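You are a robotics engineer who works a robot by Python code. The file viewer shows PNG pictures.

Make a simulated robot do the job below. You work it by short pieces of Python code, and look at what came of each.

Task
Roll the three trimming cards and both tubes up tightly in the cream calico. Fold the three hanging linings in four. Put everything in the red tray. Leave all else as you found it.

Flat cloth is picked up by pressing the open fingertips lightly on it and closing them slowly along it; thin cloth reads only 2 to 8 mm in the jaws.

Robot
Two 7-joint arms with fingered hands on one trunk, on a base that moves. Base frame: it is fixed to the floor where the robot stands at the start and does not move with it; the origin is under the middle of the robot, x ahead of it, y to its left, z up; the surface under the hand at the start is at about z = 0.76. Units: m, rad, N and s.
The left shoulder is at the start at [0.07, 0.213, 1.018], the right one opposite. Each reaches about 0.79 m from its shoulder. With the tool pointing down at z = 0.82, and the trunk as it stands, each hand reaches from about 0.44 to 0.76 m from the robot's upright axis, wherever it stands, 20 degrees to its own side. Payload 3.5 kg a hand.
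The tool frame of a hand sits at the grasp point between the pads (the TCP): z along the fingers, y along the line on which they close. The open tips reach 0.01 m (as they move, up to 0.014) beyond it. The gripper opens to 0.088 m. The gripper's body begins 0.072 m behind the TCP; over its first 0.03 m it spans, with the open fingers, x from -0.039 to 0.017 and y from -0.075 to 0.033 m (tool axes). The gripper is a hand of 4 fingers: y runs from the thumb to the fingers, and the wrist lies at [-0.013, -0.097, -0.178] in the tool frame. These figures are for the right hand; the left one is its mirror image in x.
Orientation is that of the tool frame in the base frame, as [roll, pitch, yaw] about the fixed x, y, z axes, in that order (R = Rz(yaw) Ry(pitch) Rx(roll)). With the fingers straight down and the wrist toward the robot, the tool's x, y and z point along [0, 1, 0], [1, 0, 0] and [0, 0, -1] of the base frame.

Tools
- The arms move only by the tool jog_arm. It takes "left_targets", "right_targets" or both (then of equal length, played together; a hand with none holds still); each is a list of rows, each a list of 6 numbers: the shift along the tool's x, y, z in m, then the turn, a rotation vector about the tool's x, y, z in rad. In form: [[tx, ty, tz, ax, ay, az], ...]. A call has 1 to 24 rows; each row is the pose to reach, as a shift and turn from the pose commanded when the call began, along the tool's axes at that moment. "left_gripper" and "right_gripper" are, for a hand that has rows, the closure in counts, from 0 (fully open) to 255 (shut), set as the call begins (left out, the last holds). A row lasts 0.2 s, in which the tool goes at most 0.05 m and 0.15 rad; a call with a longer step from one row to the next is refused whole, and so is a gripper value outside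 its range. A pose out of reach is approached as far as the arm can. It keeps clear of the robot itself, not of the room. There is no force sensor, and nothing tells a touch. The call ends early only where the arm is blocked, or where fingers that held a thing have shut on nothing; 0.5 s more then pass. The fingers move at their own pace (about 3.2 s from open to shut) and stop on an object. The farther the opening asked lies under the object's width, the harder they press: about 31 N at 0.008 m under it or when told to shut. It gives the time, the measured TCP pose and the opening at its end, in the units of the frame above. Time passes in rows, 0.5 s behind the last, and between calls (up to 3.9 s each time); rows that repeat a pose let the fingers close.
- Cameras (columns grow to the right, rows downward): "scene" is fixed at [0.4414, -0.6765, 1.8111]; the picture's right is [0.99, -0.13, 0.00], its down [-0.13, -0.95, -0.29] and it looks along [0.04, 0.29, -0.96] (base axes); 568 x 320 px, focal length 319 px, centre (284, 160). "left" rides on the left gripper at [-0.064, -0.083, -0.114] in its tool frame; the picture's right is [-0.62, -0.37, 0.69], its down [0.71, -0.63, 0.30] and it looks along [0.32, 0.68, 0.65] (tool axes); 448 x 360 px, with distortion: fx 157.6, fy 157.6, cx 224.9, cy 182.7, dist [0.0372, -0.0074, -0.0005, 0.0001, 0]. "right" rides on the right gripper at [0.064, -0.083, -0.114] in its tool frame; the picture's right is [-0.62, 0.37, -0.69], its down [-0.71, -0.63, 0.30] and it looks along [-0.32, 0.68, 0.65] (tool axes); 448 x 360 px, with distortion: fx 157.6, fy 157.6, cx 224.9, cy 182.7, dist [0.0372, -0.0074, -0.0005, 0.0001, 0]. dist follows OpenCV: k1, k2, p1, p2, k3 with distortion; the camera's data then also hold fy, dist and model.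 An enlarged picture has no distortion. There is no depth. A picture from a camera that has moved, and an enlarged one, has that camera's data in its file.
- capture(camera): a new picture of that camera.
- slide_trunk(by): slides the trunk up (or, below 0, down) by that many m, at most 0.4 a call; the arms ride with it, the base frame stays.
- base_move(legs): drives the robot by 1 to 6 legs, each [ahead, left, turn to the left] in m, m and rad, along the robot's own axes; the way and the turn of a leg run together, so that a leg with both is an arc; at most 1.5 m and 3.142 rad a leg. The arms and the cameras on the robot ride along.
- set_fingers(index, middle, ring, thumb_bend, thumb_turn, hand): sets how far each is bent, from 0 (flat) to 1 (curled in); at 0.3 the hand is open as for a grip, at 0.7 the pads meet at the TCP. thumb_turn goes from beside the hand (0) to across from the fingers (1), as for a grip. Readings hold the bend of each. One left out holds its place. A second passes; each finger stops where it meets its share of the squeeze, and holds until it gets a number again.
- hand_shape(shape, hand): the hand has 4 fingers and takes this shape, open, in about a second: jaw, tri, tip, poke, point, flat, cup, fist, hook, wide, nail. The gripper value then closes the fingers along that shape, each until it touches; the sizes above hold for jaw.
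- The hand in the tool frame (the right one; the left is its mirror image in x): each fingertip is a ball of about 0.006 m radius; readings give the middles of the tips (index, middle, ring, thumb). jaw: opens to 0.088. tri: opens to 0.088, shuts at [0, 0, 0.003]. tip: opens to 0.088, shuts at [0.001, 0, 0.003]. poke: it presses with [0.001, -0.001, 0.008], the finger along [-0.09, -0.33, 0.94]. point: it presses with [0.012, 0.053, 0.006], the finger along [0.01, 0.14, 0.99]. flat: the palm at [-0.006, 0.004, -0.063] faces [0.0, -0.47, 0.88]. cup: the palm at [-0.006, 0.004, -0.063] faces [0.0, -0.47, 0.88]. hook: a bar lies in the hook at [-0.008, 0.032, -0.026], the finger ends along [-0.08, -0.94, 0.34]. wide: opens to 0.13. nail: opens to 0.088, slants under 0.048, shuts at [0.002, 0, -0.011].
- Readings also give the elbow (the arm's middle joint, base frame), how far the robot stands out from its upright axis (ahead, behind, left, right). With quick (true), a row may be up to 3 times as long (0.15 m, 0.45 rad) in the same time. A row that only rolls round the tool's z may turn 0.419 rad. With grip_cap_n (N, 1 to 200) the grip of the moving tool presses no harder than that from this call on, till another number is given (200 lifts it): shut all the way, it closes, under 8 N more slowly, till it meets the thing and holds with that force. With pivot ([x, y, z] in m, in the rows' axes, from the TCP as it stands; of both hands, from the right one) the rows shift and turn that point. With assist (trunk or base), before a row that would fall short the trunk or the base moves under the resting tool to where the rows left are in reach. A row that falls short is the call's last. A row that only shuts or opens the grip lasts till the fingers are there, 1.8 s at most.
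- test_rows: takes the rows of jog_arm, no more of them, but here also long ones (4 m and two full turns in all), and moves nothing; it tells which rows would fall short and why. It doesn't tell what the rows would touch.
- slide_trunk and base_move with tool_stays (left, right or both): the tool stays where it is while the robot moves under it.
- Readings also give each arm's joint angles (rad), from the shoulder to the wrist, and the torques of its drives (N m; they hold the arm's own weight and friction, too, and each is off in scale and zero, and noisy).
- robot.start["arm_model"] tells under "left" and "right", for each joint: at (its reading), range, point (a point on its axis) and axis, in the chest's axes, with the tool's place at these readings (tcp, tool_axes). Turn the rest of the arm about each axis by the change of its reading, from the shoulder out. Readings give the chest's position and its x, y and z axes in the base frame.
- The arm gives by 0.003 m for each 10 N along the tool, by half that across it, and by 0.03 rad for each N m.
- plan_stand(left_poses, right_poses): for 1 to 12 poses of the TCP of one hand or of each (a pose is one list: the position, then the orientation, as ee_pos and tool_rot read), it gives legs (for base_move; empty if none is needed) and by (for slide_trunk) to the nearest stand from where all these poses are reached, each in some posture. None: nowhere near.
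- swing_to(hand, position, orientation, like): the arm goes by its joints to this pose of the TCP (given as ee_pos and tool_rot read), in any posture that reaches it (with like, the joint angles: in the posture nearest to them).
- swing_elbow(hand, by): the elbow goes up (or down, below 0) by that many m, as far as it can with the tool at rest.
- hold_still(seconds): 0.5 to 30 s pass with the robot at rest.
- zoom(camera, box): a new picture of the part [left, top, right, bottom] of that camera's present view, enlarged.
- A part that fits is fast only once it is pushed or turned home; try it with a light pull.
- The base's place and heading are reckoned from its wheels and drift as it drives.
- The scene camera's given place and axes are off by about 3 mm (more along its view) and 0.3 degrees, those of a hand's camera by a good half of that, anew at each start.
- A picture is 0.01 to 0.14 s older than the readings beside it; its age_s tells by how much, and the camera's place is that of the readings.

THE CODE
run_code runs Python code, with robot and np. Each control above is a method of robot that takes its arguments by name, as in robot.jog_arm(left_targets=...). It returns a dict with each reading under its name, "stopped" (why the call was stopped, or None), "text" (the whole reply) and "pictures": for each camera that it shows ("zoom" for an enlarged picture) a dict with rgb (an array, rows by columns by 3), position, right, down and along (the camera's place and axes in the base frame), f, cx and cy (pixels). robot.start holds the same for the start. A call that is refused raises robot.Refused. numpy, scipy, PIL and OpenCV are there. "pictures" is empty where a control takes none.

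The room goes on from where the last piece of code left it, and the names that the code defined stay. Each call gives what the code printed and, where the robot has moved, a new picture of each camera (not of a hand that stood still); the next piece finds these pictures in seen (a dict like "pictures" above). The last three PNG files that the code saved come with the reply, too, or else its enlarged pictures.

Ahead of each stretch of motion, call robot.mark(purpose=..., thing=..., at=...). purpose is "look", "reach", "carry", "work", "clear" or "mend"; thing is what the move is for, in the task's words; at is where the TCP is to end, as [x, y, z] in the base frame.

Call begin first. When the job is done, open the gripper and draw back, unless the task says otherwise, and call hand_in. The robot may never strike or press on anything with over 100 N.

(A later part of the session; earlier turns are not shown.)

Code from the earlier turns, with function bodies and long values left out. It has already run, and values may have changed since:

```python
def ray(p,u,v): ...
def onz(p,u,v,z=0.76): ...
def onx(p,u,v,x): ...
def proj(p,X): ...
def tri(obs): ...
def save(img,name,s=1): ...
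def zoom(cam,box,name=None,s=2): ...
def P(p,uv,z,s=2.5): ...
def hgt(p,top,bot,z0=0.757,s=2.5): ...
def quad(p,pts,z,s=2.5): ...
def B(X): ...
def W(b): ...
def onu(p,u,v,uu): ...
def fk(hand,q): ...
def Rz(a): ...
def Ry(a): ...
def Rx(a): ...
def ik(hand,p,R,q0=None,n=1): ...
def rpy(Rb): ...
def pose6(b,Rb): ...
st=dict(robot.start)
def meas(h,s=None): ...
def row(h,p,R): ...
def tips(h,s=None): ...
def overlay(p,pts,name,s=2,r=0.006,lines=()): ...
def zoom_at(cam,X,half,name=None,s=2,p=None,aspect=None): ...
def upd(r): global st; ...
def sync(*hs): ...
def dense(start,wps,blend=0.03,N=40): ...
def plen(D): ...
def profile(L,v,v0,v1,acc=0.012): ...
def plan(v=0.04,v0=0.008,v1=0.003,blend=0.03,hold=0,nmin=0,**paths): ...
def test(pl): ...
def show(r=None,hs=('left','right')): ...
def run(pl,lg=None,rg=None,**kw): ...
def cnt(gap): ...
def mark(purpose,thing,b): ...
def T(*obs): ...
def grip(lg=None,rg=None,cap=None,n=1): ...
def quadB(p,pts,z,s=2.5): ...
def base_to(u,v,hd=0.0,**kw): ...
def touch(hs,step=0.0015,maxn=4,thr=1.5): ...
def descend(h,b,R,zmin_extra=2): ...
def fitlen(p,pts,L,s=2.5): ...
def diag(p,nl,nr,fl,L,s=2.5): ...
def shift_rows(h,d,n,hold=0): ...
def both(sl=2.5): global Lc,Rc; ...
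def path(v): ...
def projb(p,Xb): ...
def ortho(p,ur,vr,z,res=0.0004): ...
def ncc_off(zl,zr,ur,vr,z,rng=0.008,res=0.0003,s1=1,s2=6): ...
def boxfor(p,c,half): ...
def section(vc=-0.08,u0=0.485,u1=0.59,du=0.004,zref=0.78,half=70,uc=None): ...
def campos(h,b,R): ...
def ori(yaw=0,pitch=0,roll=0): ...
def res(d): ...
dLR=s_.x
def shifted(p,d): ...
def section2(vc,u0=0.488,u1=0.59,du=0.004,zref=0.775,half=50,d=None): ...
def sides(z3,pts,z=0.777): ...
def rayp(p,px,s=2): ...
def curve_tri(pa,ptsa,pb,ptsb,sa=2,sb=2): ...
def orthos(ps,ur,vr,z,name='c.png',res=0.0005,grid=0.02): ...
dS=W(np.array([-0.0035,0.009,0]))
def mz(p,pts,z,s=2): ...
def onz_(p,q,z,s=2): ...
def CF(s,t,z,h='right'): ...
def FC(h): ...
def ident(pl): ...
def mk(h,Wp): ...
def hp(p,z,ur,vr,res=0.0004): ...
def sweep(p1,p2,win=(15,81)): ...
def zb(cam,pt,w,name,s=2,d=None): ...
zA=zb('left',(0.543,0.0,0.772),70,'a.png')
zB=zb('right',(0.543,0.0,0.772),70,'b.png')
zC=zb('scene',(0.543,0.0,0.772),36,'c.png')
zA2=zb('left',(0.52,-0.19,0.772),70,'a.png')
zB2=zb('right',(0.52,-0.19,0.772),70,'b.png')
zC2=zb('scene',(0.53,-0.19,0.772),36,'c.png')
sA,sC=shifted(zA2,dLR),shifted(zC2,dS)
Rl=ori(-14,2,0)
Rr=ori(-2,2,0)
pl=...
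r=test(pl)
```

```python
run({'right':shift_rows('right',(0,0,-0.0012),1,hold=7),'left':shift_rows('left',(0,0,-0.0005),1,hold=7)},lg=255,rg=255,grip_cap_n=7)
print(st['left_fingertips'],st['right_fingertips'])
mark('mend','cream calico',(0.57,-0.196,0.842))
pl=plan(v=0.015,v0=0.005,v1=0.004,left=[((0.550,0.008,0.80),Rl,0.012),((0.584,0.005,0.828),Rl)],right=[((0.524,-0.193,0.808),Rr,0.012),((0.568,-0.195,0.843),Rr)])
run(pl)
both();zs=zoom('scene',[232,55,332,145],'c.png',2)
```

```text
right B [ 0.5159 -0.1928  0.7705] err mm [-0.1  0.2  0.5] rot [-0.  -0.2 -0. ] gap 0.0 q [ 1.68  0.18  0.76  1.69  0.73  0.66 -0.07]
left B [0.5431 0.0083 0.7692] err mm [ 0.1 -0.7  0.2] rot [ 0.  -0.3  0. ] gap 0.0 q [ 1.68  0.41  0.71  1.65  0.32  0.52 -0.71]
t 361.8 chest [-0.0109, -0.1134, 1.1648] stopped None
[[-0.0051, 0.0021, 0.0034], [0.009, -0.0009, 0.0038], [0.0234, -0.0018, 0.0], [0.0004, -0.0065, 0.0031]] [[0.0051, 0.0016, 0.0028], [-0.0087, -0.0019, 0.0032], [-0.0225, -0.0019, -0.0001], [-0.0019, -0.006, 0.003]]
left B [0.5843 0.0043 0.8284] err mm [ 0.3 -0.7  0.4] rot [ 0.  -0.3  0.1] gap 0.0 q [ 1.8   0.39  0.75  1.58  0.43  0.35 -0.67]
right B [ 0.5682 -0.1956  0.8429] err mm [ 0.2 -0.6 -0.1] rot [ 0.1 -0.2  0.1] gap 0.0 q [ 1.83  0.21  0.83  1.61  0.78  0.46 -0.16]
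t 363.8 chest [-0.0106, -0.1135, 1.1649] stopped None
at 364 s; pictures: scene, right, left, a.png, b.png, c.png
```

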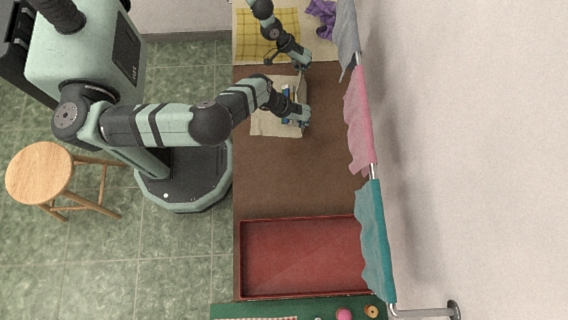

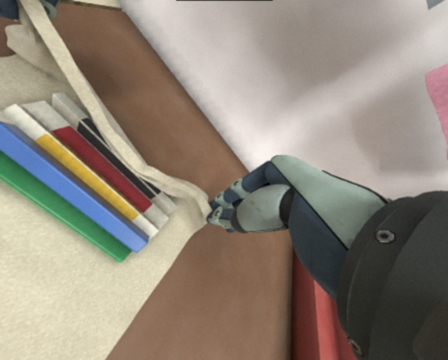

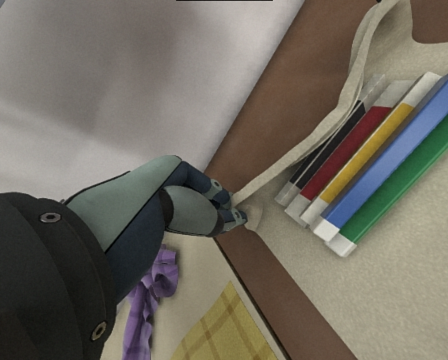

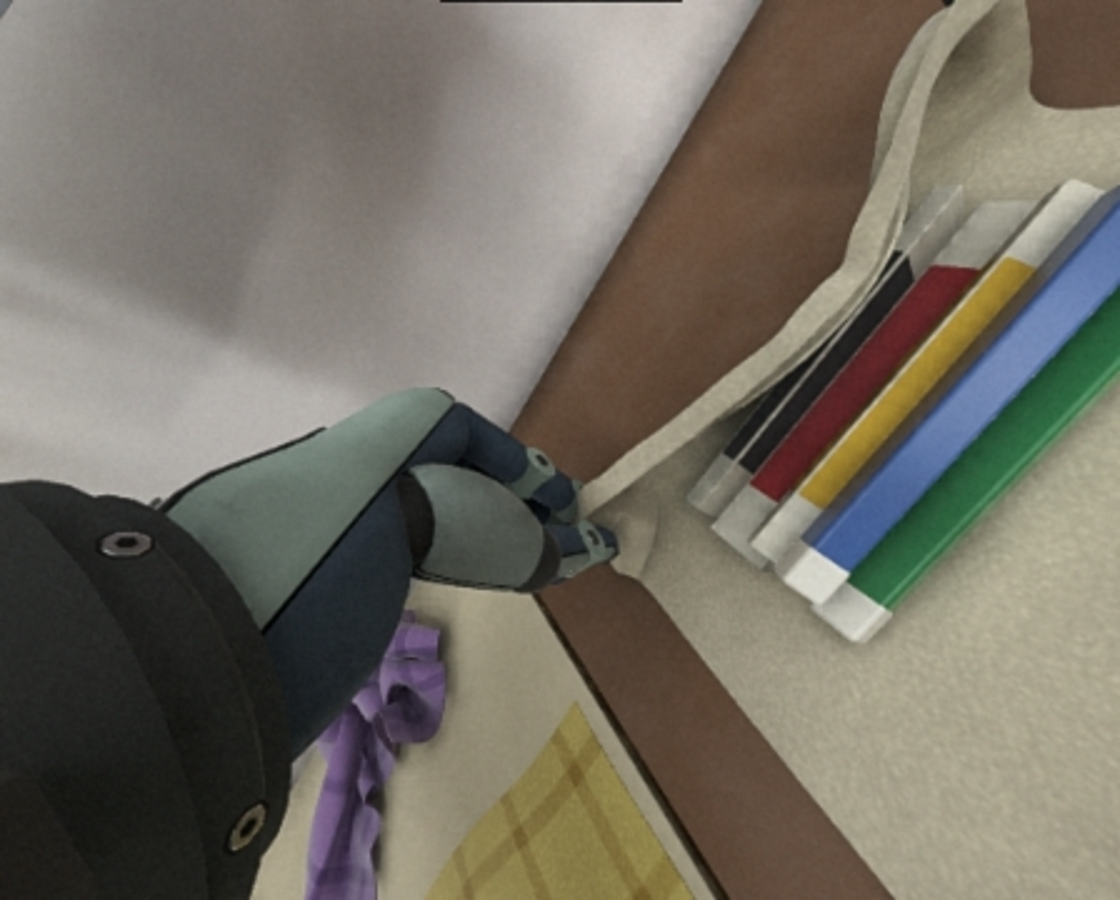

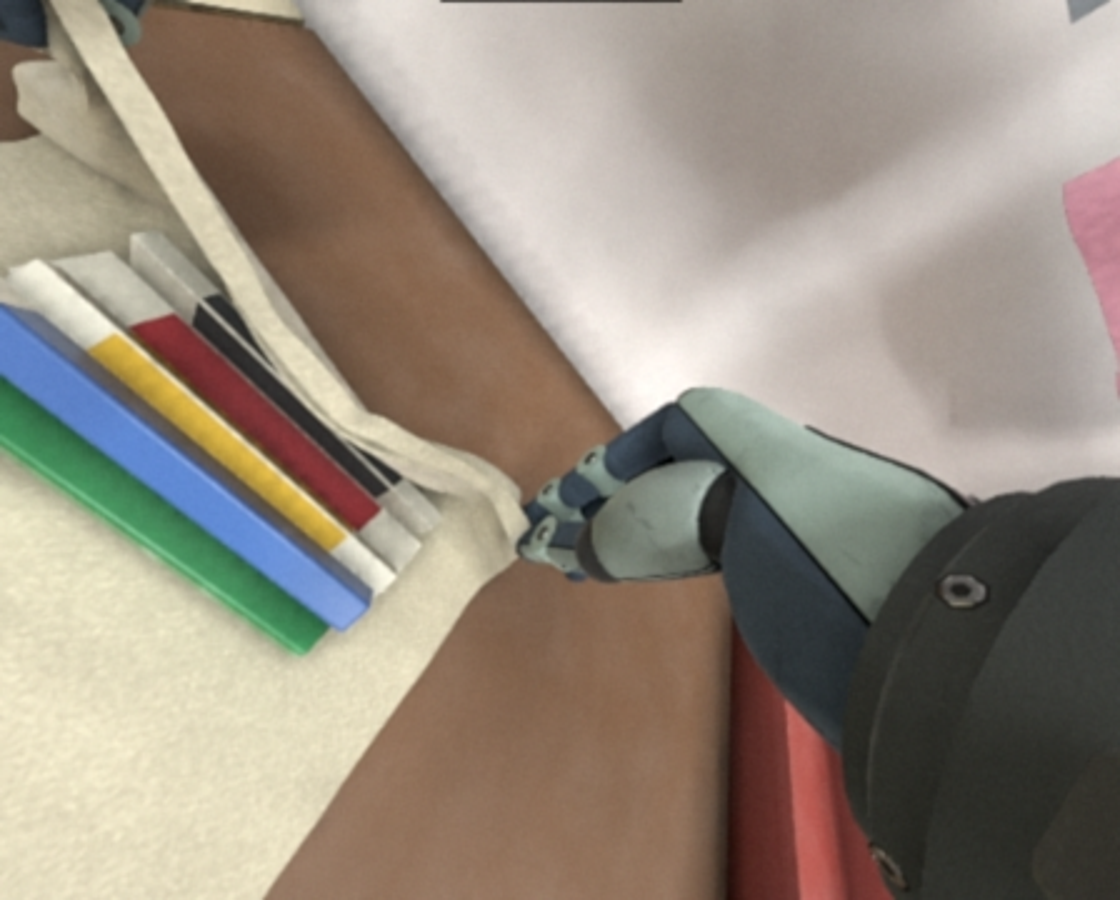

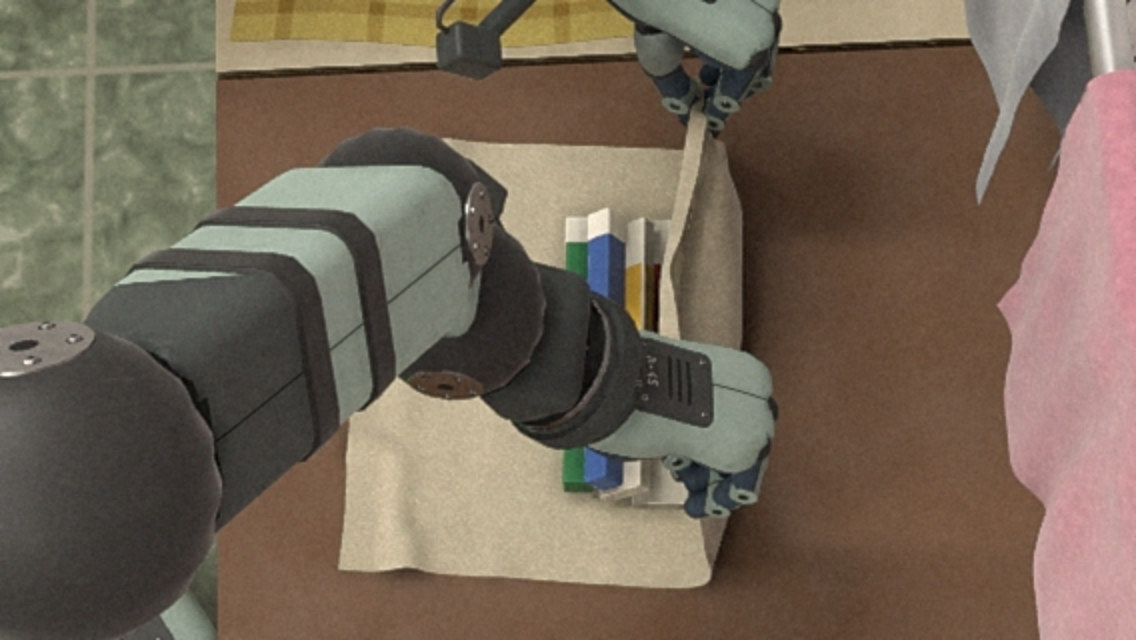

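```python
seen_scene=robot.capture(camera='scene')['pictures']['scene']
zA=zb('left',(0.555,-0.025,0.772),90,'a.png');zB=zb('right',(0.545,-0.17,0.772),90,'b.png');zC=zb('scene',(0.545,-0.17,0.772),36,'c.png')
```

```text
at 364 s; pictures: a.png, b.png, c.png
```

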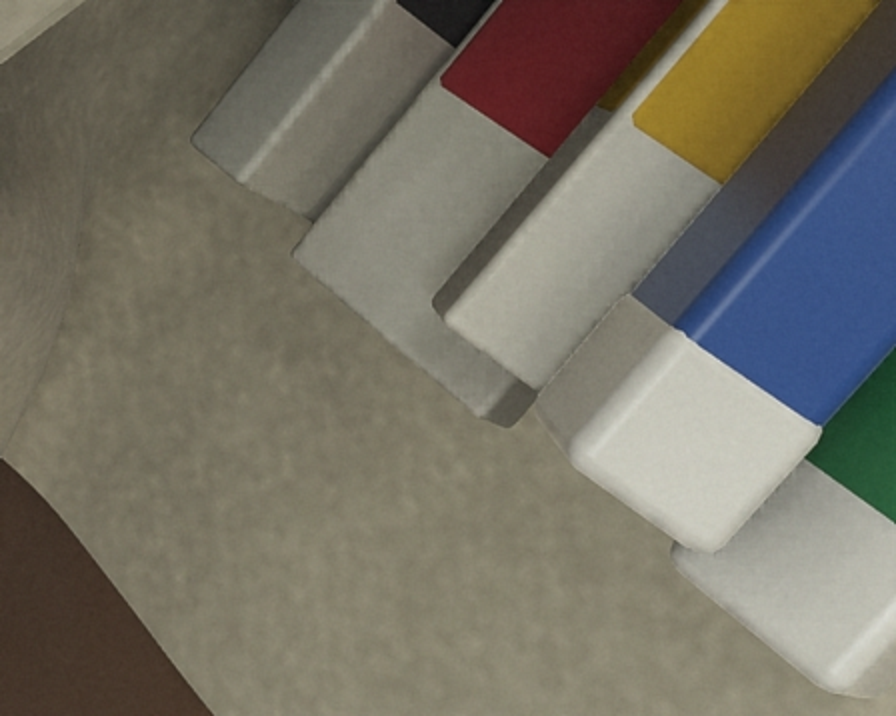

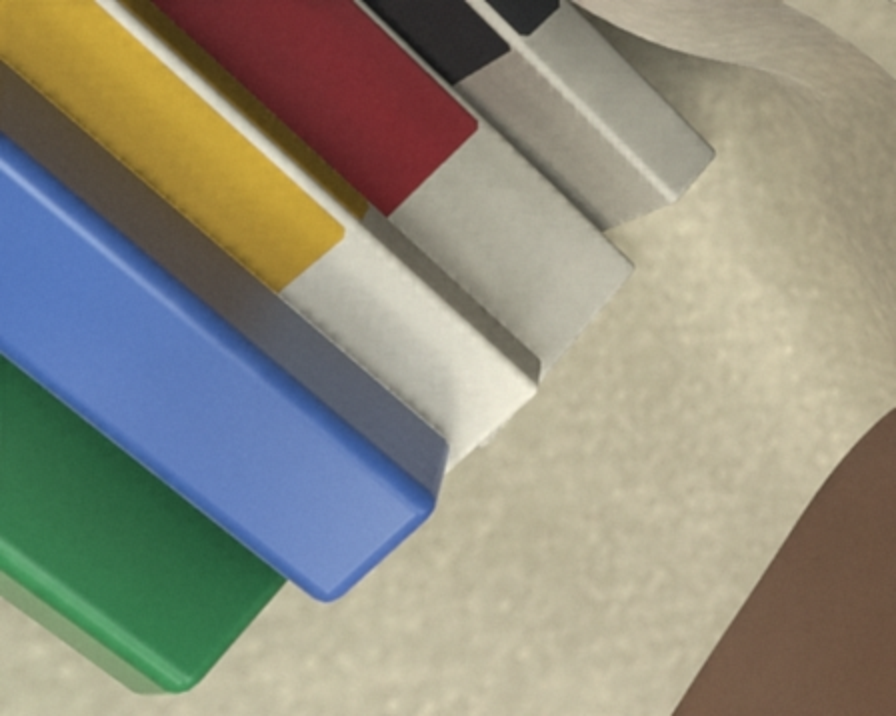

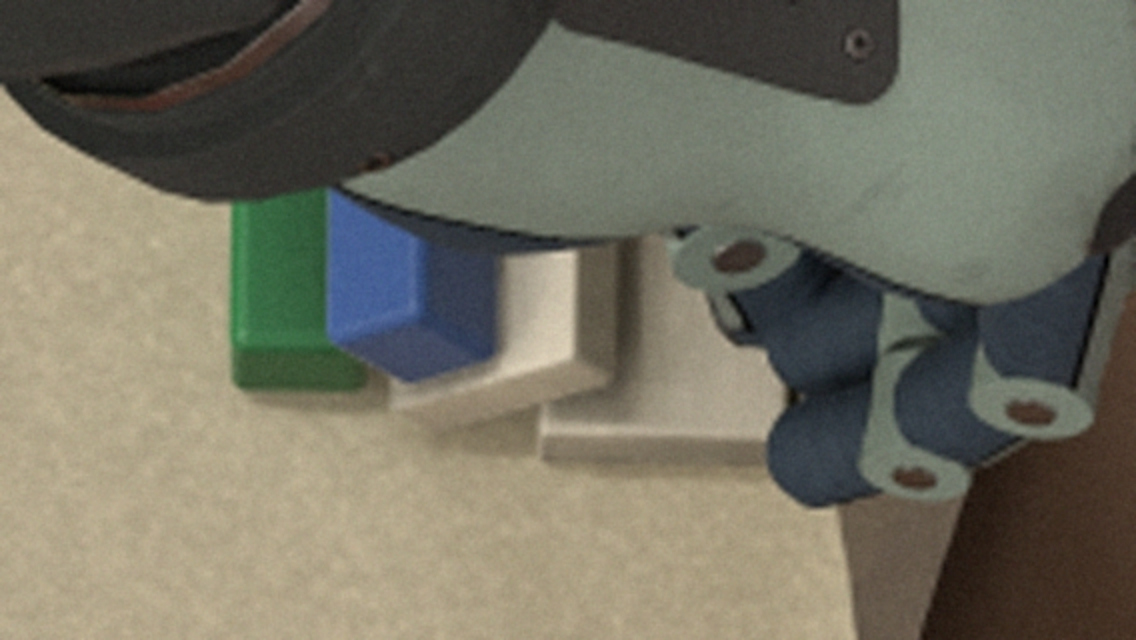

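```python
mark('mend','trimming cards',(0.548,-0.196,0.851))
pl=plan(v=0.005,v0=0.004,v1=0.004,left=[((0.565,0.008,0.841),Rl)],right=[((0.548,-0.197,0.851),Rr)])
run(pl)
both();seen_scene=robot.capture(camera='scene')['pictures']['scene'];zC=zb('scene',(0.545,-0.10,0.772),110,'c.png')
```

```text
left B [0.5649 0.007  0.8418] err mm [-0.1 -1.   0.8] rot [ 0.  -0.3  0.1] gap 0.0 q [ 1.84  0.44  0.78  1.69  0.47  0.4  -0.65]
right B [ 0.5481 -0.1975  0.8512] err mm [ 0.1 -0.5  0.2] rot [ 0.1 -0.2  0.1] gap 0.0 q [ 1.86  0.24  0.84  1.72  0.82  0.5  -0.1 ]
t 365.4 chest [-0.0109, -0.1135, 1.1652] stopped None
at 365 s; pictures: scene, right, left, a.png, b.png, c.png
```

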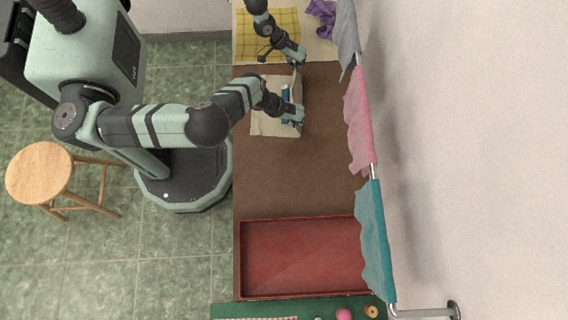

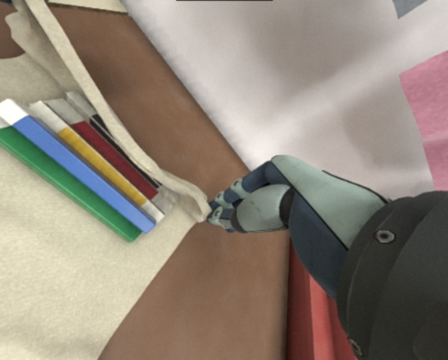

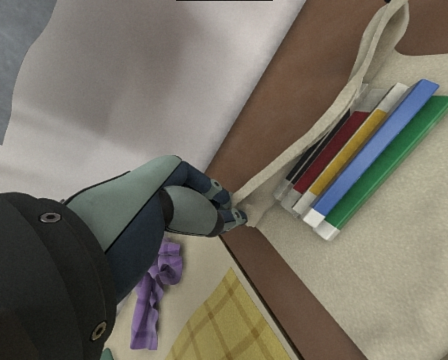

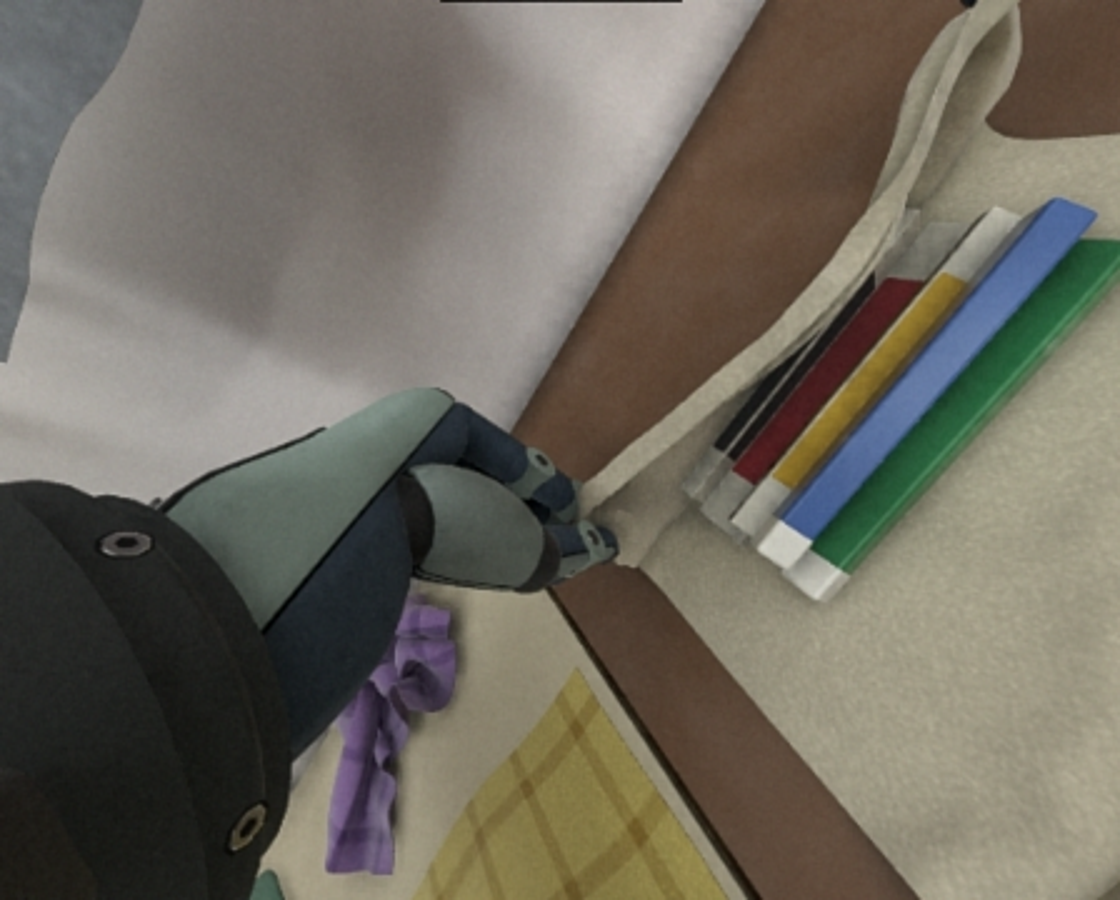

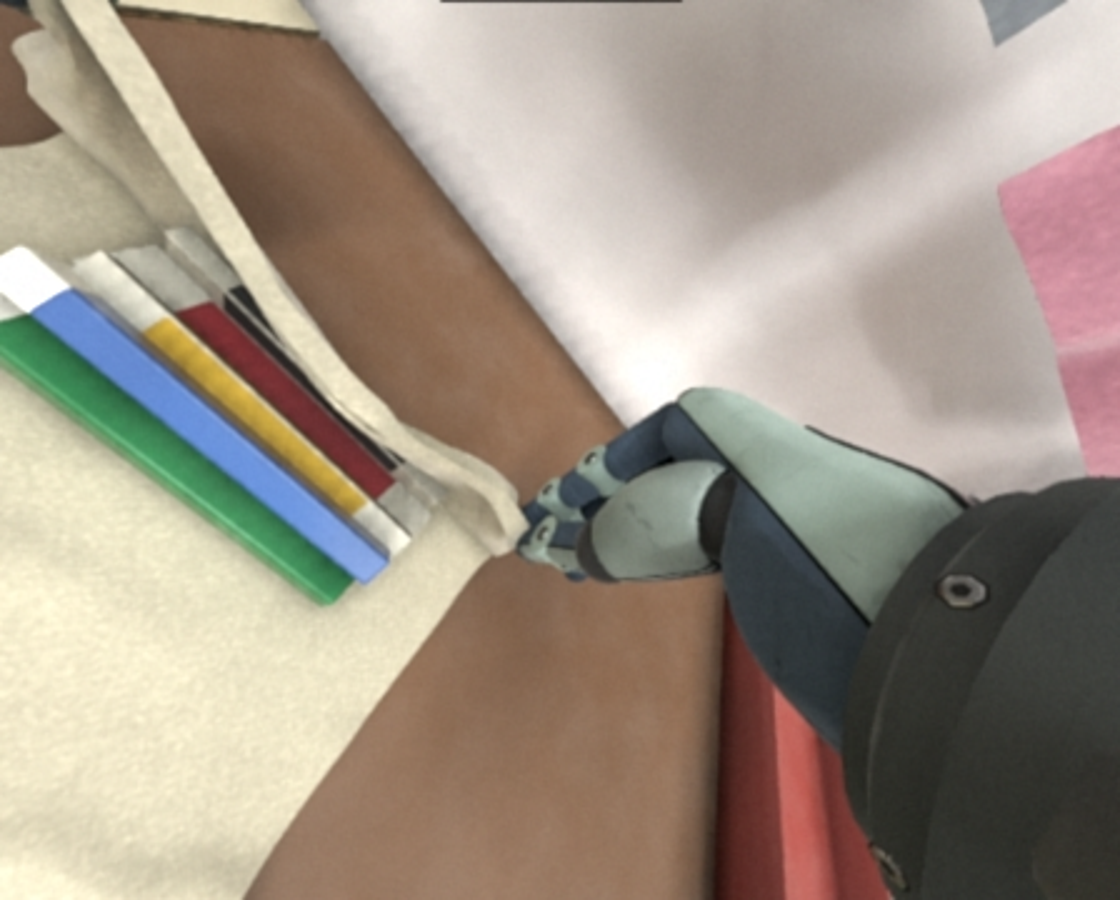

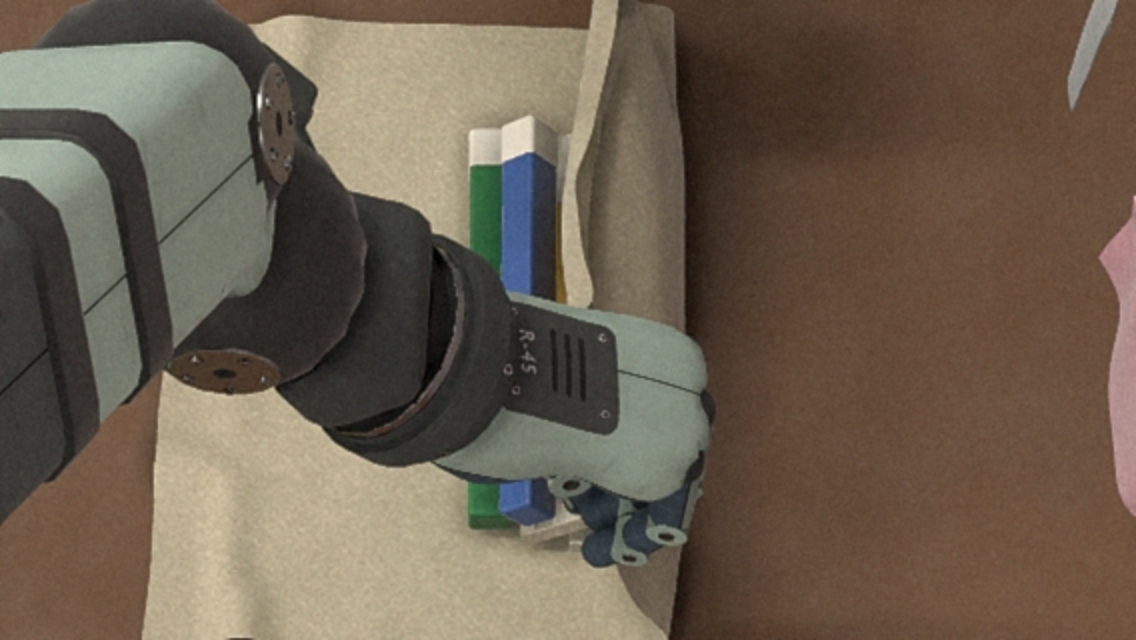

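```python
mark('mend','trimming cards',(0.535,-0.198,0.859))
pl=plan(v=0.004,v0=0.004,v1=0.003,left=[((0.553,0.009,0.848),Rl)],right=[((0.535,-0.198,0.859),Rr)])
run(pl)
both();seen_scene=robot.capture(camera='scene')['pictures']['scene'];zA=zb('left',(0.555,-0.025,0.772),90,'a.png');zB=zb('right',(0.545,-0.17,0.772),90,'b.png');zC=zb('scene',(0.545,-0.10,0.772),130,'c.png')
```

```text
left B [0.5532 0.0083 0.8486] err mm [ 0.2 -0.7  0.6] rot [ 0.  -0.3  0.1] gap 0.0 q [ 1.87  0.46  0.78  1.76  0.49  0.43 -0.63]
right B [ 0.5344 -0.1989  0.8583] err mm [-0.6 -0.9 -0.7] rot [ 0.1 -0.2  0.1] gap 0.0 q [ 1.88  0.26  0.86  1.79  0.86  0.52 -0.06]
t 367.3 chest [-0.0109, -0.1134, 1.1655] stopped None
at 367 s; pictures: scene, right, left, a.png, b.png, c.png
```

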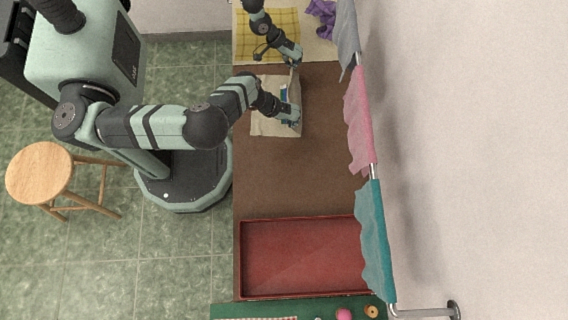

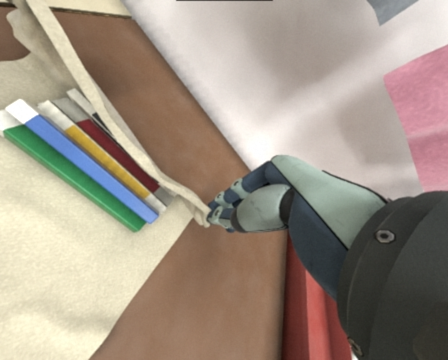

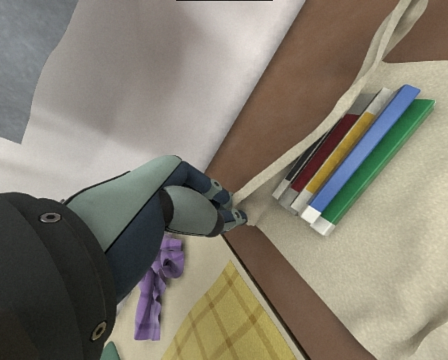

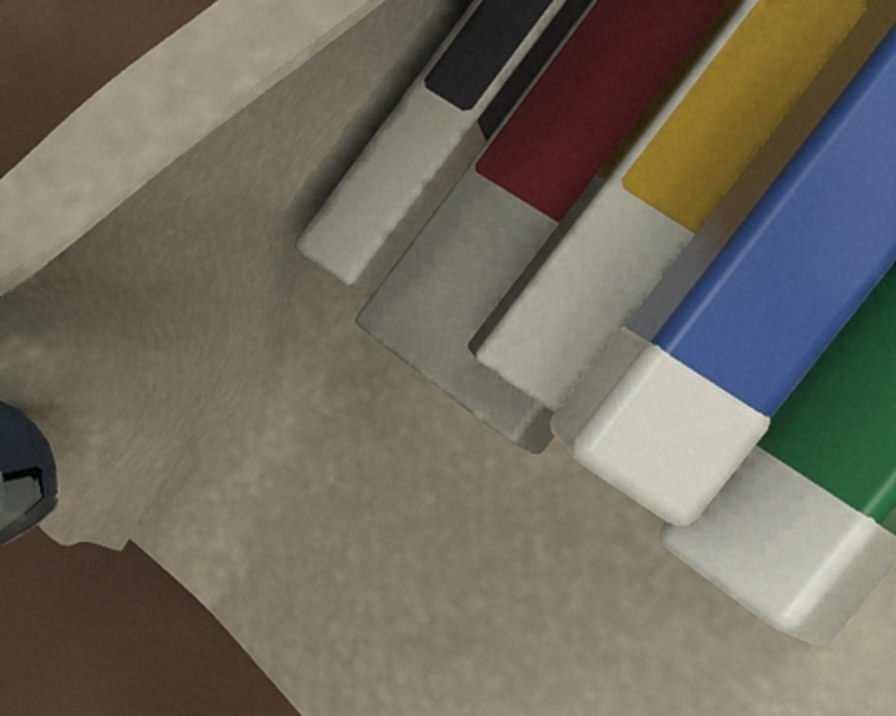

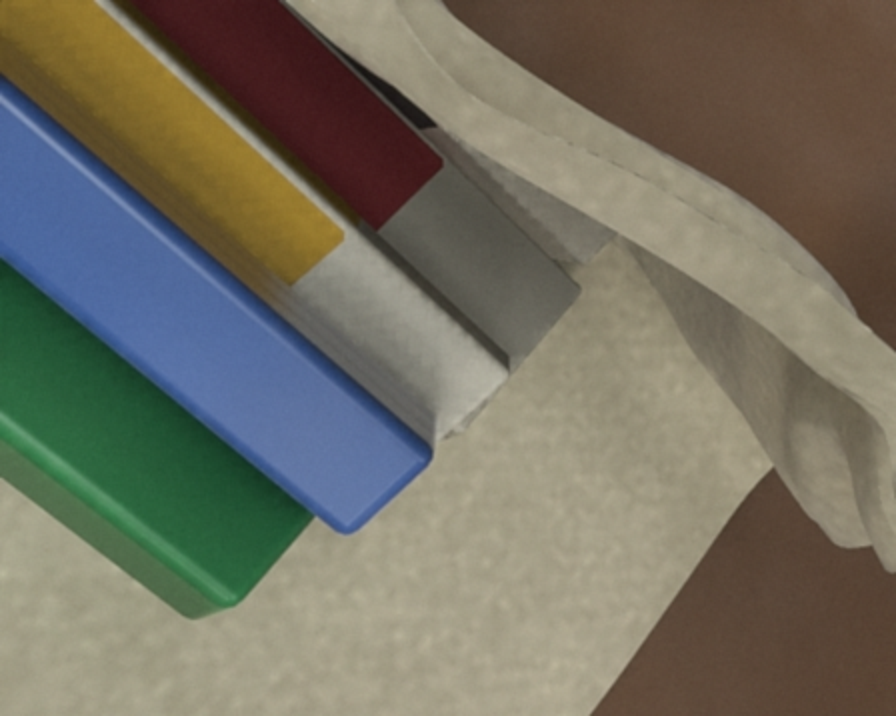

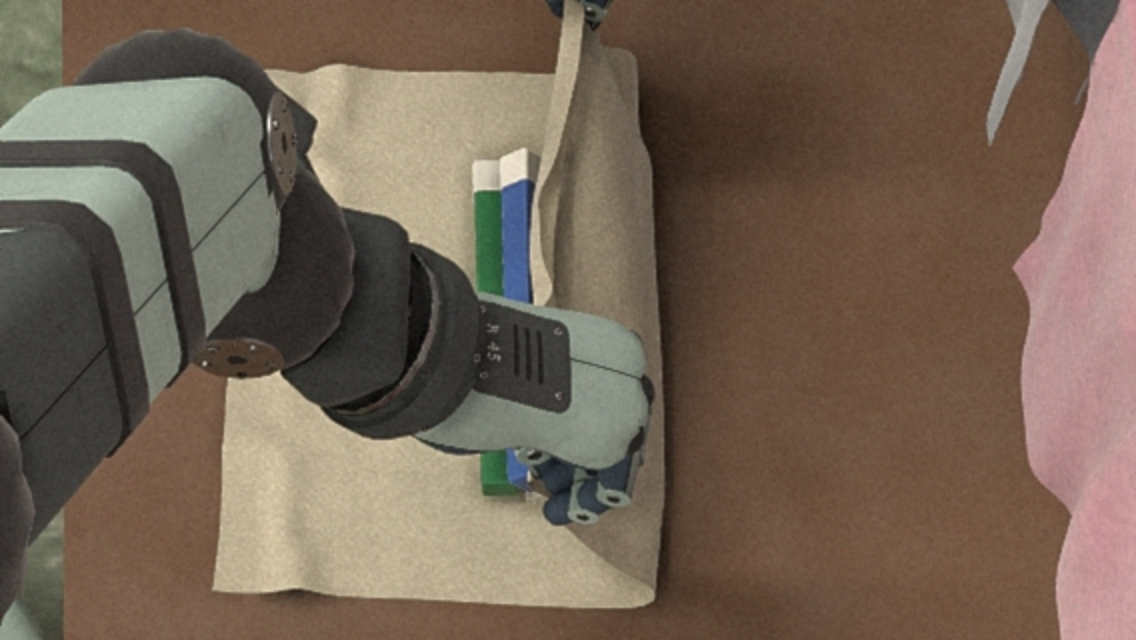

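```python
pl=plan(v=0.004,v0=0.004,v1=0.003,left=[((0.546,0.009,0.856),Rl)],right=[((0.530,-0.198,0.868),Rr)])
run(pl)
both();seen_scene=robot.capture(camera='scene')['pictures']['scene'];zA=zb('left',(0.555,-0.025,0.772),90,'a.png');zB=zb('right',(0.545,-0.17,0.772),90,'b.png');zC=zb('scene',(0.545,-0.10,0.772),130,'c.png')
```

```text
left B [0.5463 0.0084 0.8562] err mm [ 0.3 -0.6  0.2] rot [-0.1 -0.3  0.1] gap 0.0 q [ 1.89  0.47  0.78  1.8   0.51  0.44 -0.61]
right B [ 0.5299 -0.1981  0.8681] err mm [-0.1 -0.1  0.1] rot [ 0.2 -0.2  0.1] gap 0.0 q [ 1.9   0.26  0.87  1.82  0.89  0.52 -0.04]
t 368.4 chest [-0.011, -0.1133, 1.1655] stopped None
at 369 s; pictures: scene, right, left, a.png, b.png, c.png
```

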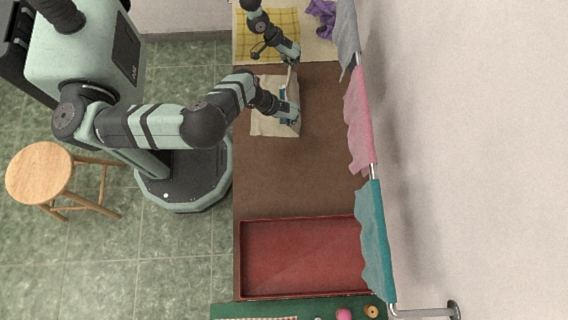

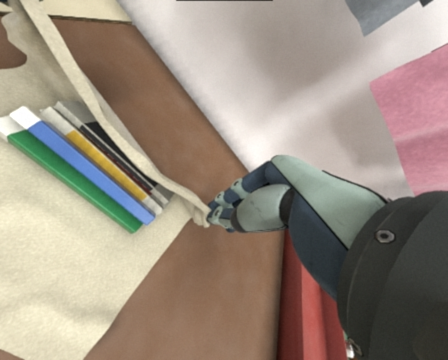

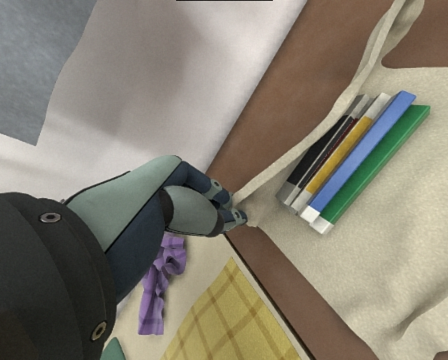

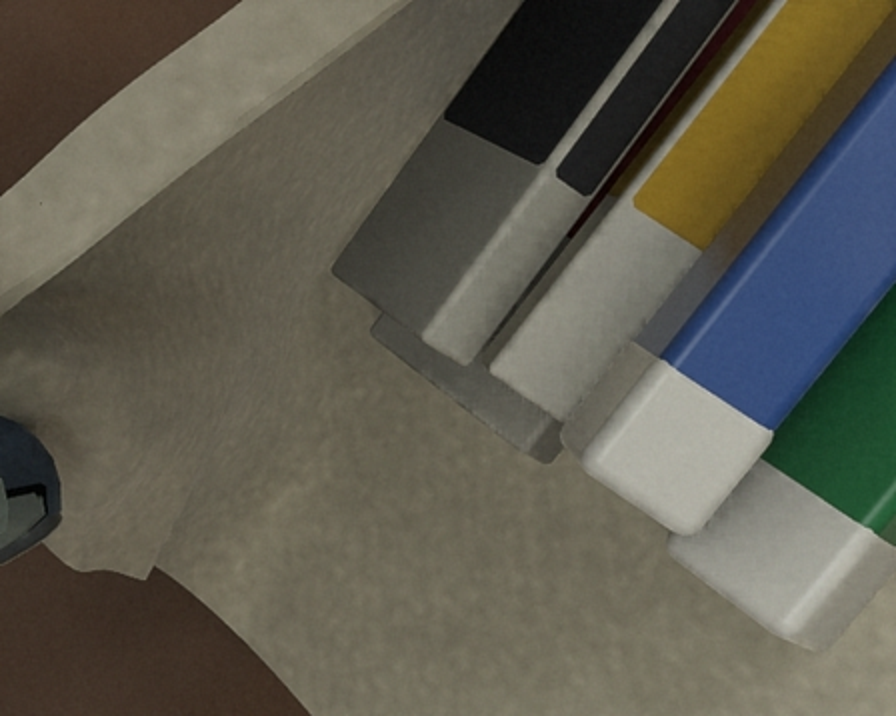

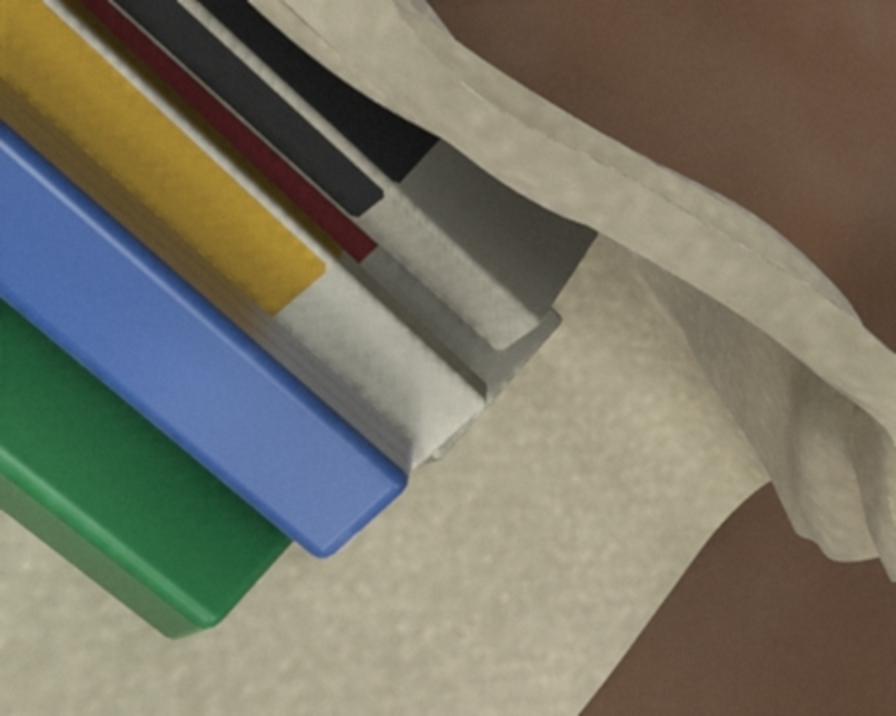

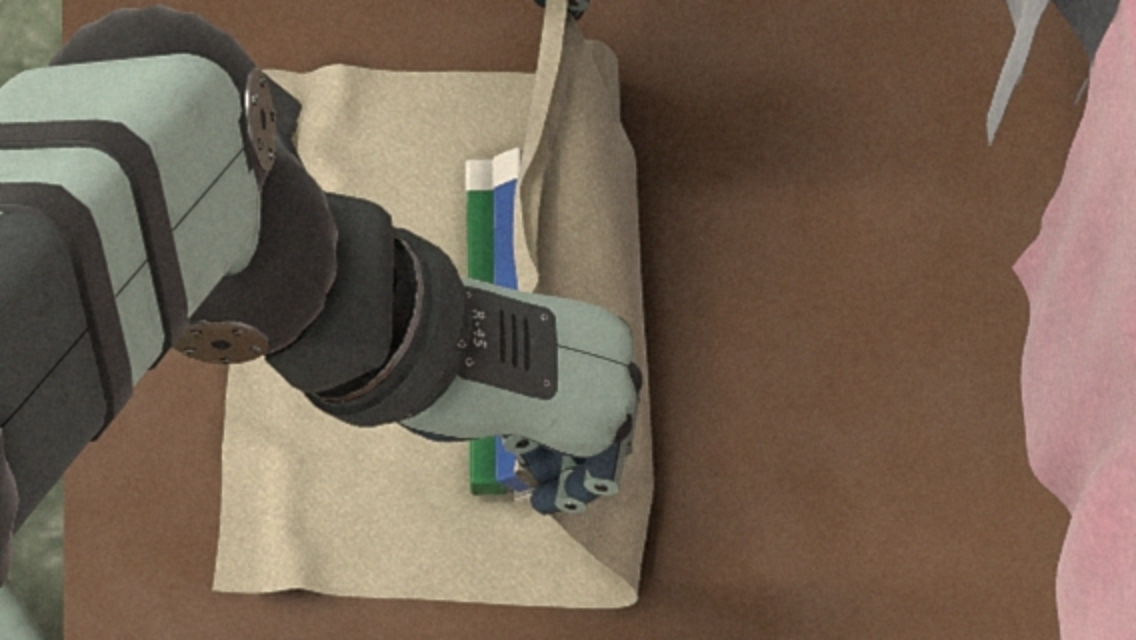

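```python
pl=plan(v=0.004,v0=0.004,v1=0.003,left=[((0.545,0.009,0.868),Rl)],right=[((0.529,-0.198,0.881),Rr)])
run(pl)
both();seen_scene=robot.capture(camera='scene')['pictures']['scene'];zA=zb('left',(0.55,-0.025,0.772),90,'a.png');zB=zb('right',(0.545,-0.17,0.772),90,'b.png');zC=zb('scene',(0.545,-0.10,0.772),130,'c.png')
```

```text
left B [0.5447 0.008  0.868 ] err mm [-0.3 -1.   0. ] rot [-0.1 -0.3  0.1] gap 0.0 q [ 1.93  0.48  0.78  1.82  0.53  0.42 -0.6 ]
right B [ 0.5291 -0.1983  0.881 ] err mm [ 0.1 -0.3  0. ] rot [ 0.2 -0.3  0.1] gap 0.0 q [ 1.94  0.27  0.88  1.84  0.91  0.49 -0.02]
t 369.8 chest [-0.0111, -0.1133, 1.1655] stopped None
at 370 s; pictures: scene, right, left, a.png, b.png, c.png
```

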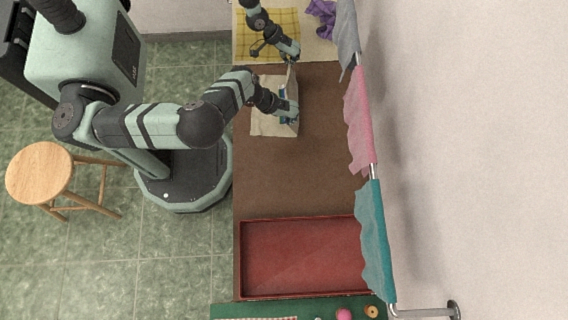

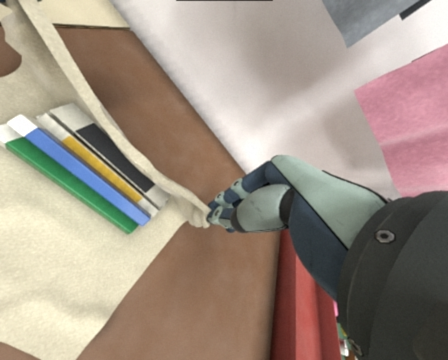

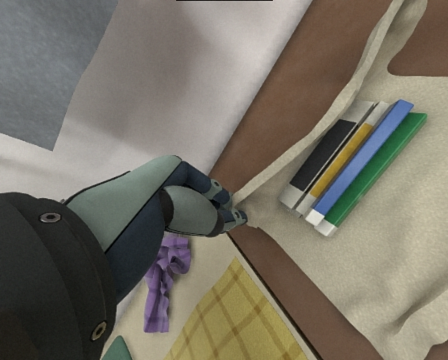

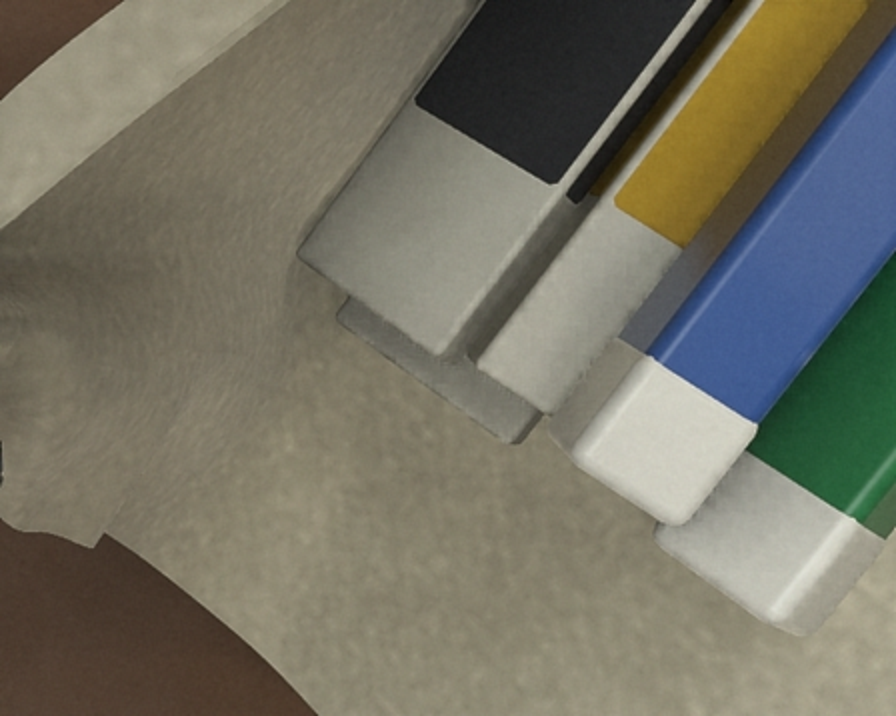

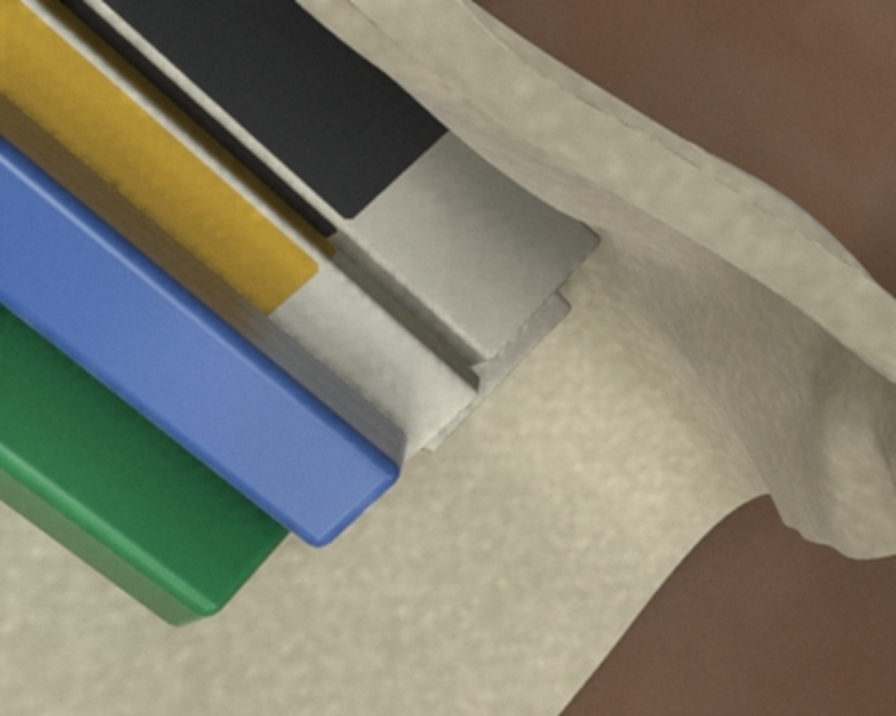

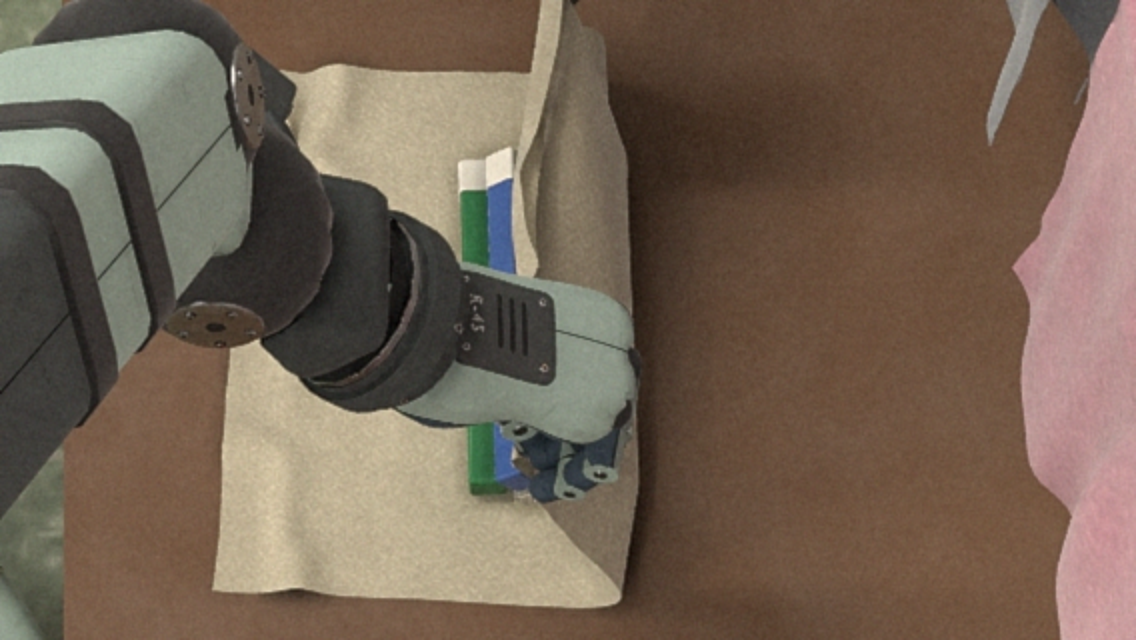

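```python
Rl2=ori(-10,4,0);Rr2=ori(2,4,0)
pl=plan(v=0.025,v0=0.006,v1=0.003,left=[((0.60,0.008,0.858),Rl,0.03),((0.655,0.008,0.815),Rl2,0.02),((0.668,0.008,0.771),Rl2)],right=[((0.595,-0.198,0.868),Rr,0.03),((0.658,-0.198,0.822),Rr2,0.02),((0.674,-0.198,0.773),Rr2)])
r=test(pl);print(r['text'][:400],len(pl['left']))
if 'every row' in r['text']:
    mark('mend','cream calico',(0.674,-0.198,0.773))
    run(pl)
    both();zs=zoom('scene',[232,55,342,145],'c.png',2)
```

```text
10 rows: every row is in reach
every row is in reach
left fingertips at the last pose, as now bent (base frame): [[0.668, -0.054, 0.769], [0.668, -0.04, 0.769], [0.671, -0.026, 0.772], [0.661, -0.048, 0.768]]
right fingertips at the last pose, as now bent (base frame): [[0.657, -0.251, 0.77], [0.653, -0.264, 0.77], [0.651, -0.278, 0.773], [0.65, -0.256, 0.77]] 10
left B [0.669  0.0074 0.7719] err mm [ 1.  -0.6  0.9] rot [ 0.1 -0.3  0.1] gap 0.0 q [ 1.53  0.18  0.73  0.97  0.32  0.14 -0.71]
right B [ 0.674  -0.198   0.7725] err mm [-0.   0.  -0.5] rot [-0.2  0.  -0.2] gap 0.0 q [ 1.52  0.02  0.71  0.85  0.46  0.16 -0.49]
t 372.5 chest [-0.0104, -0.1136, 1.1657] stopped None
at 373 s; pictures: scene, right, left, a.png, b.png, c.png
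```

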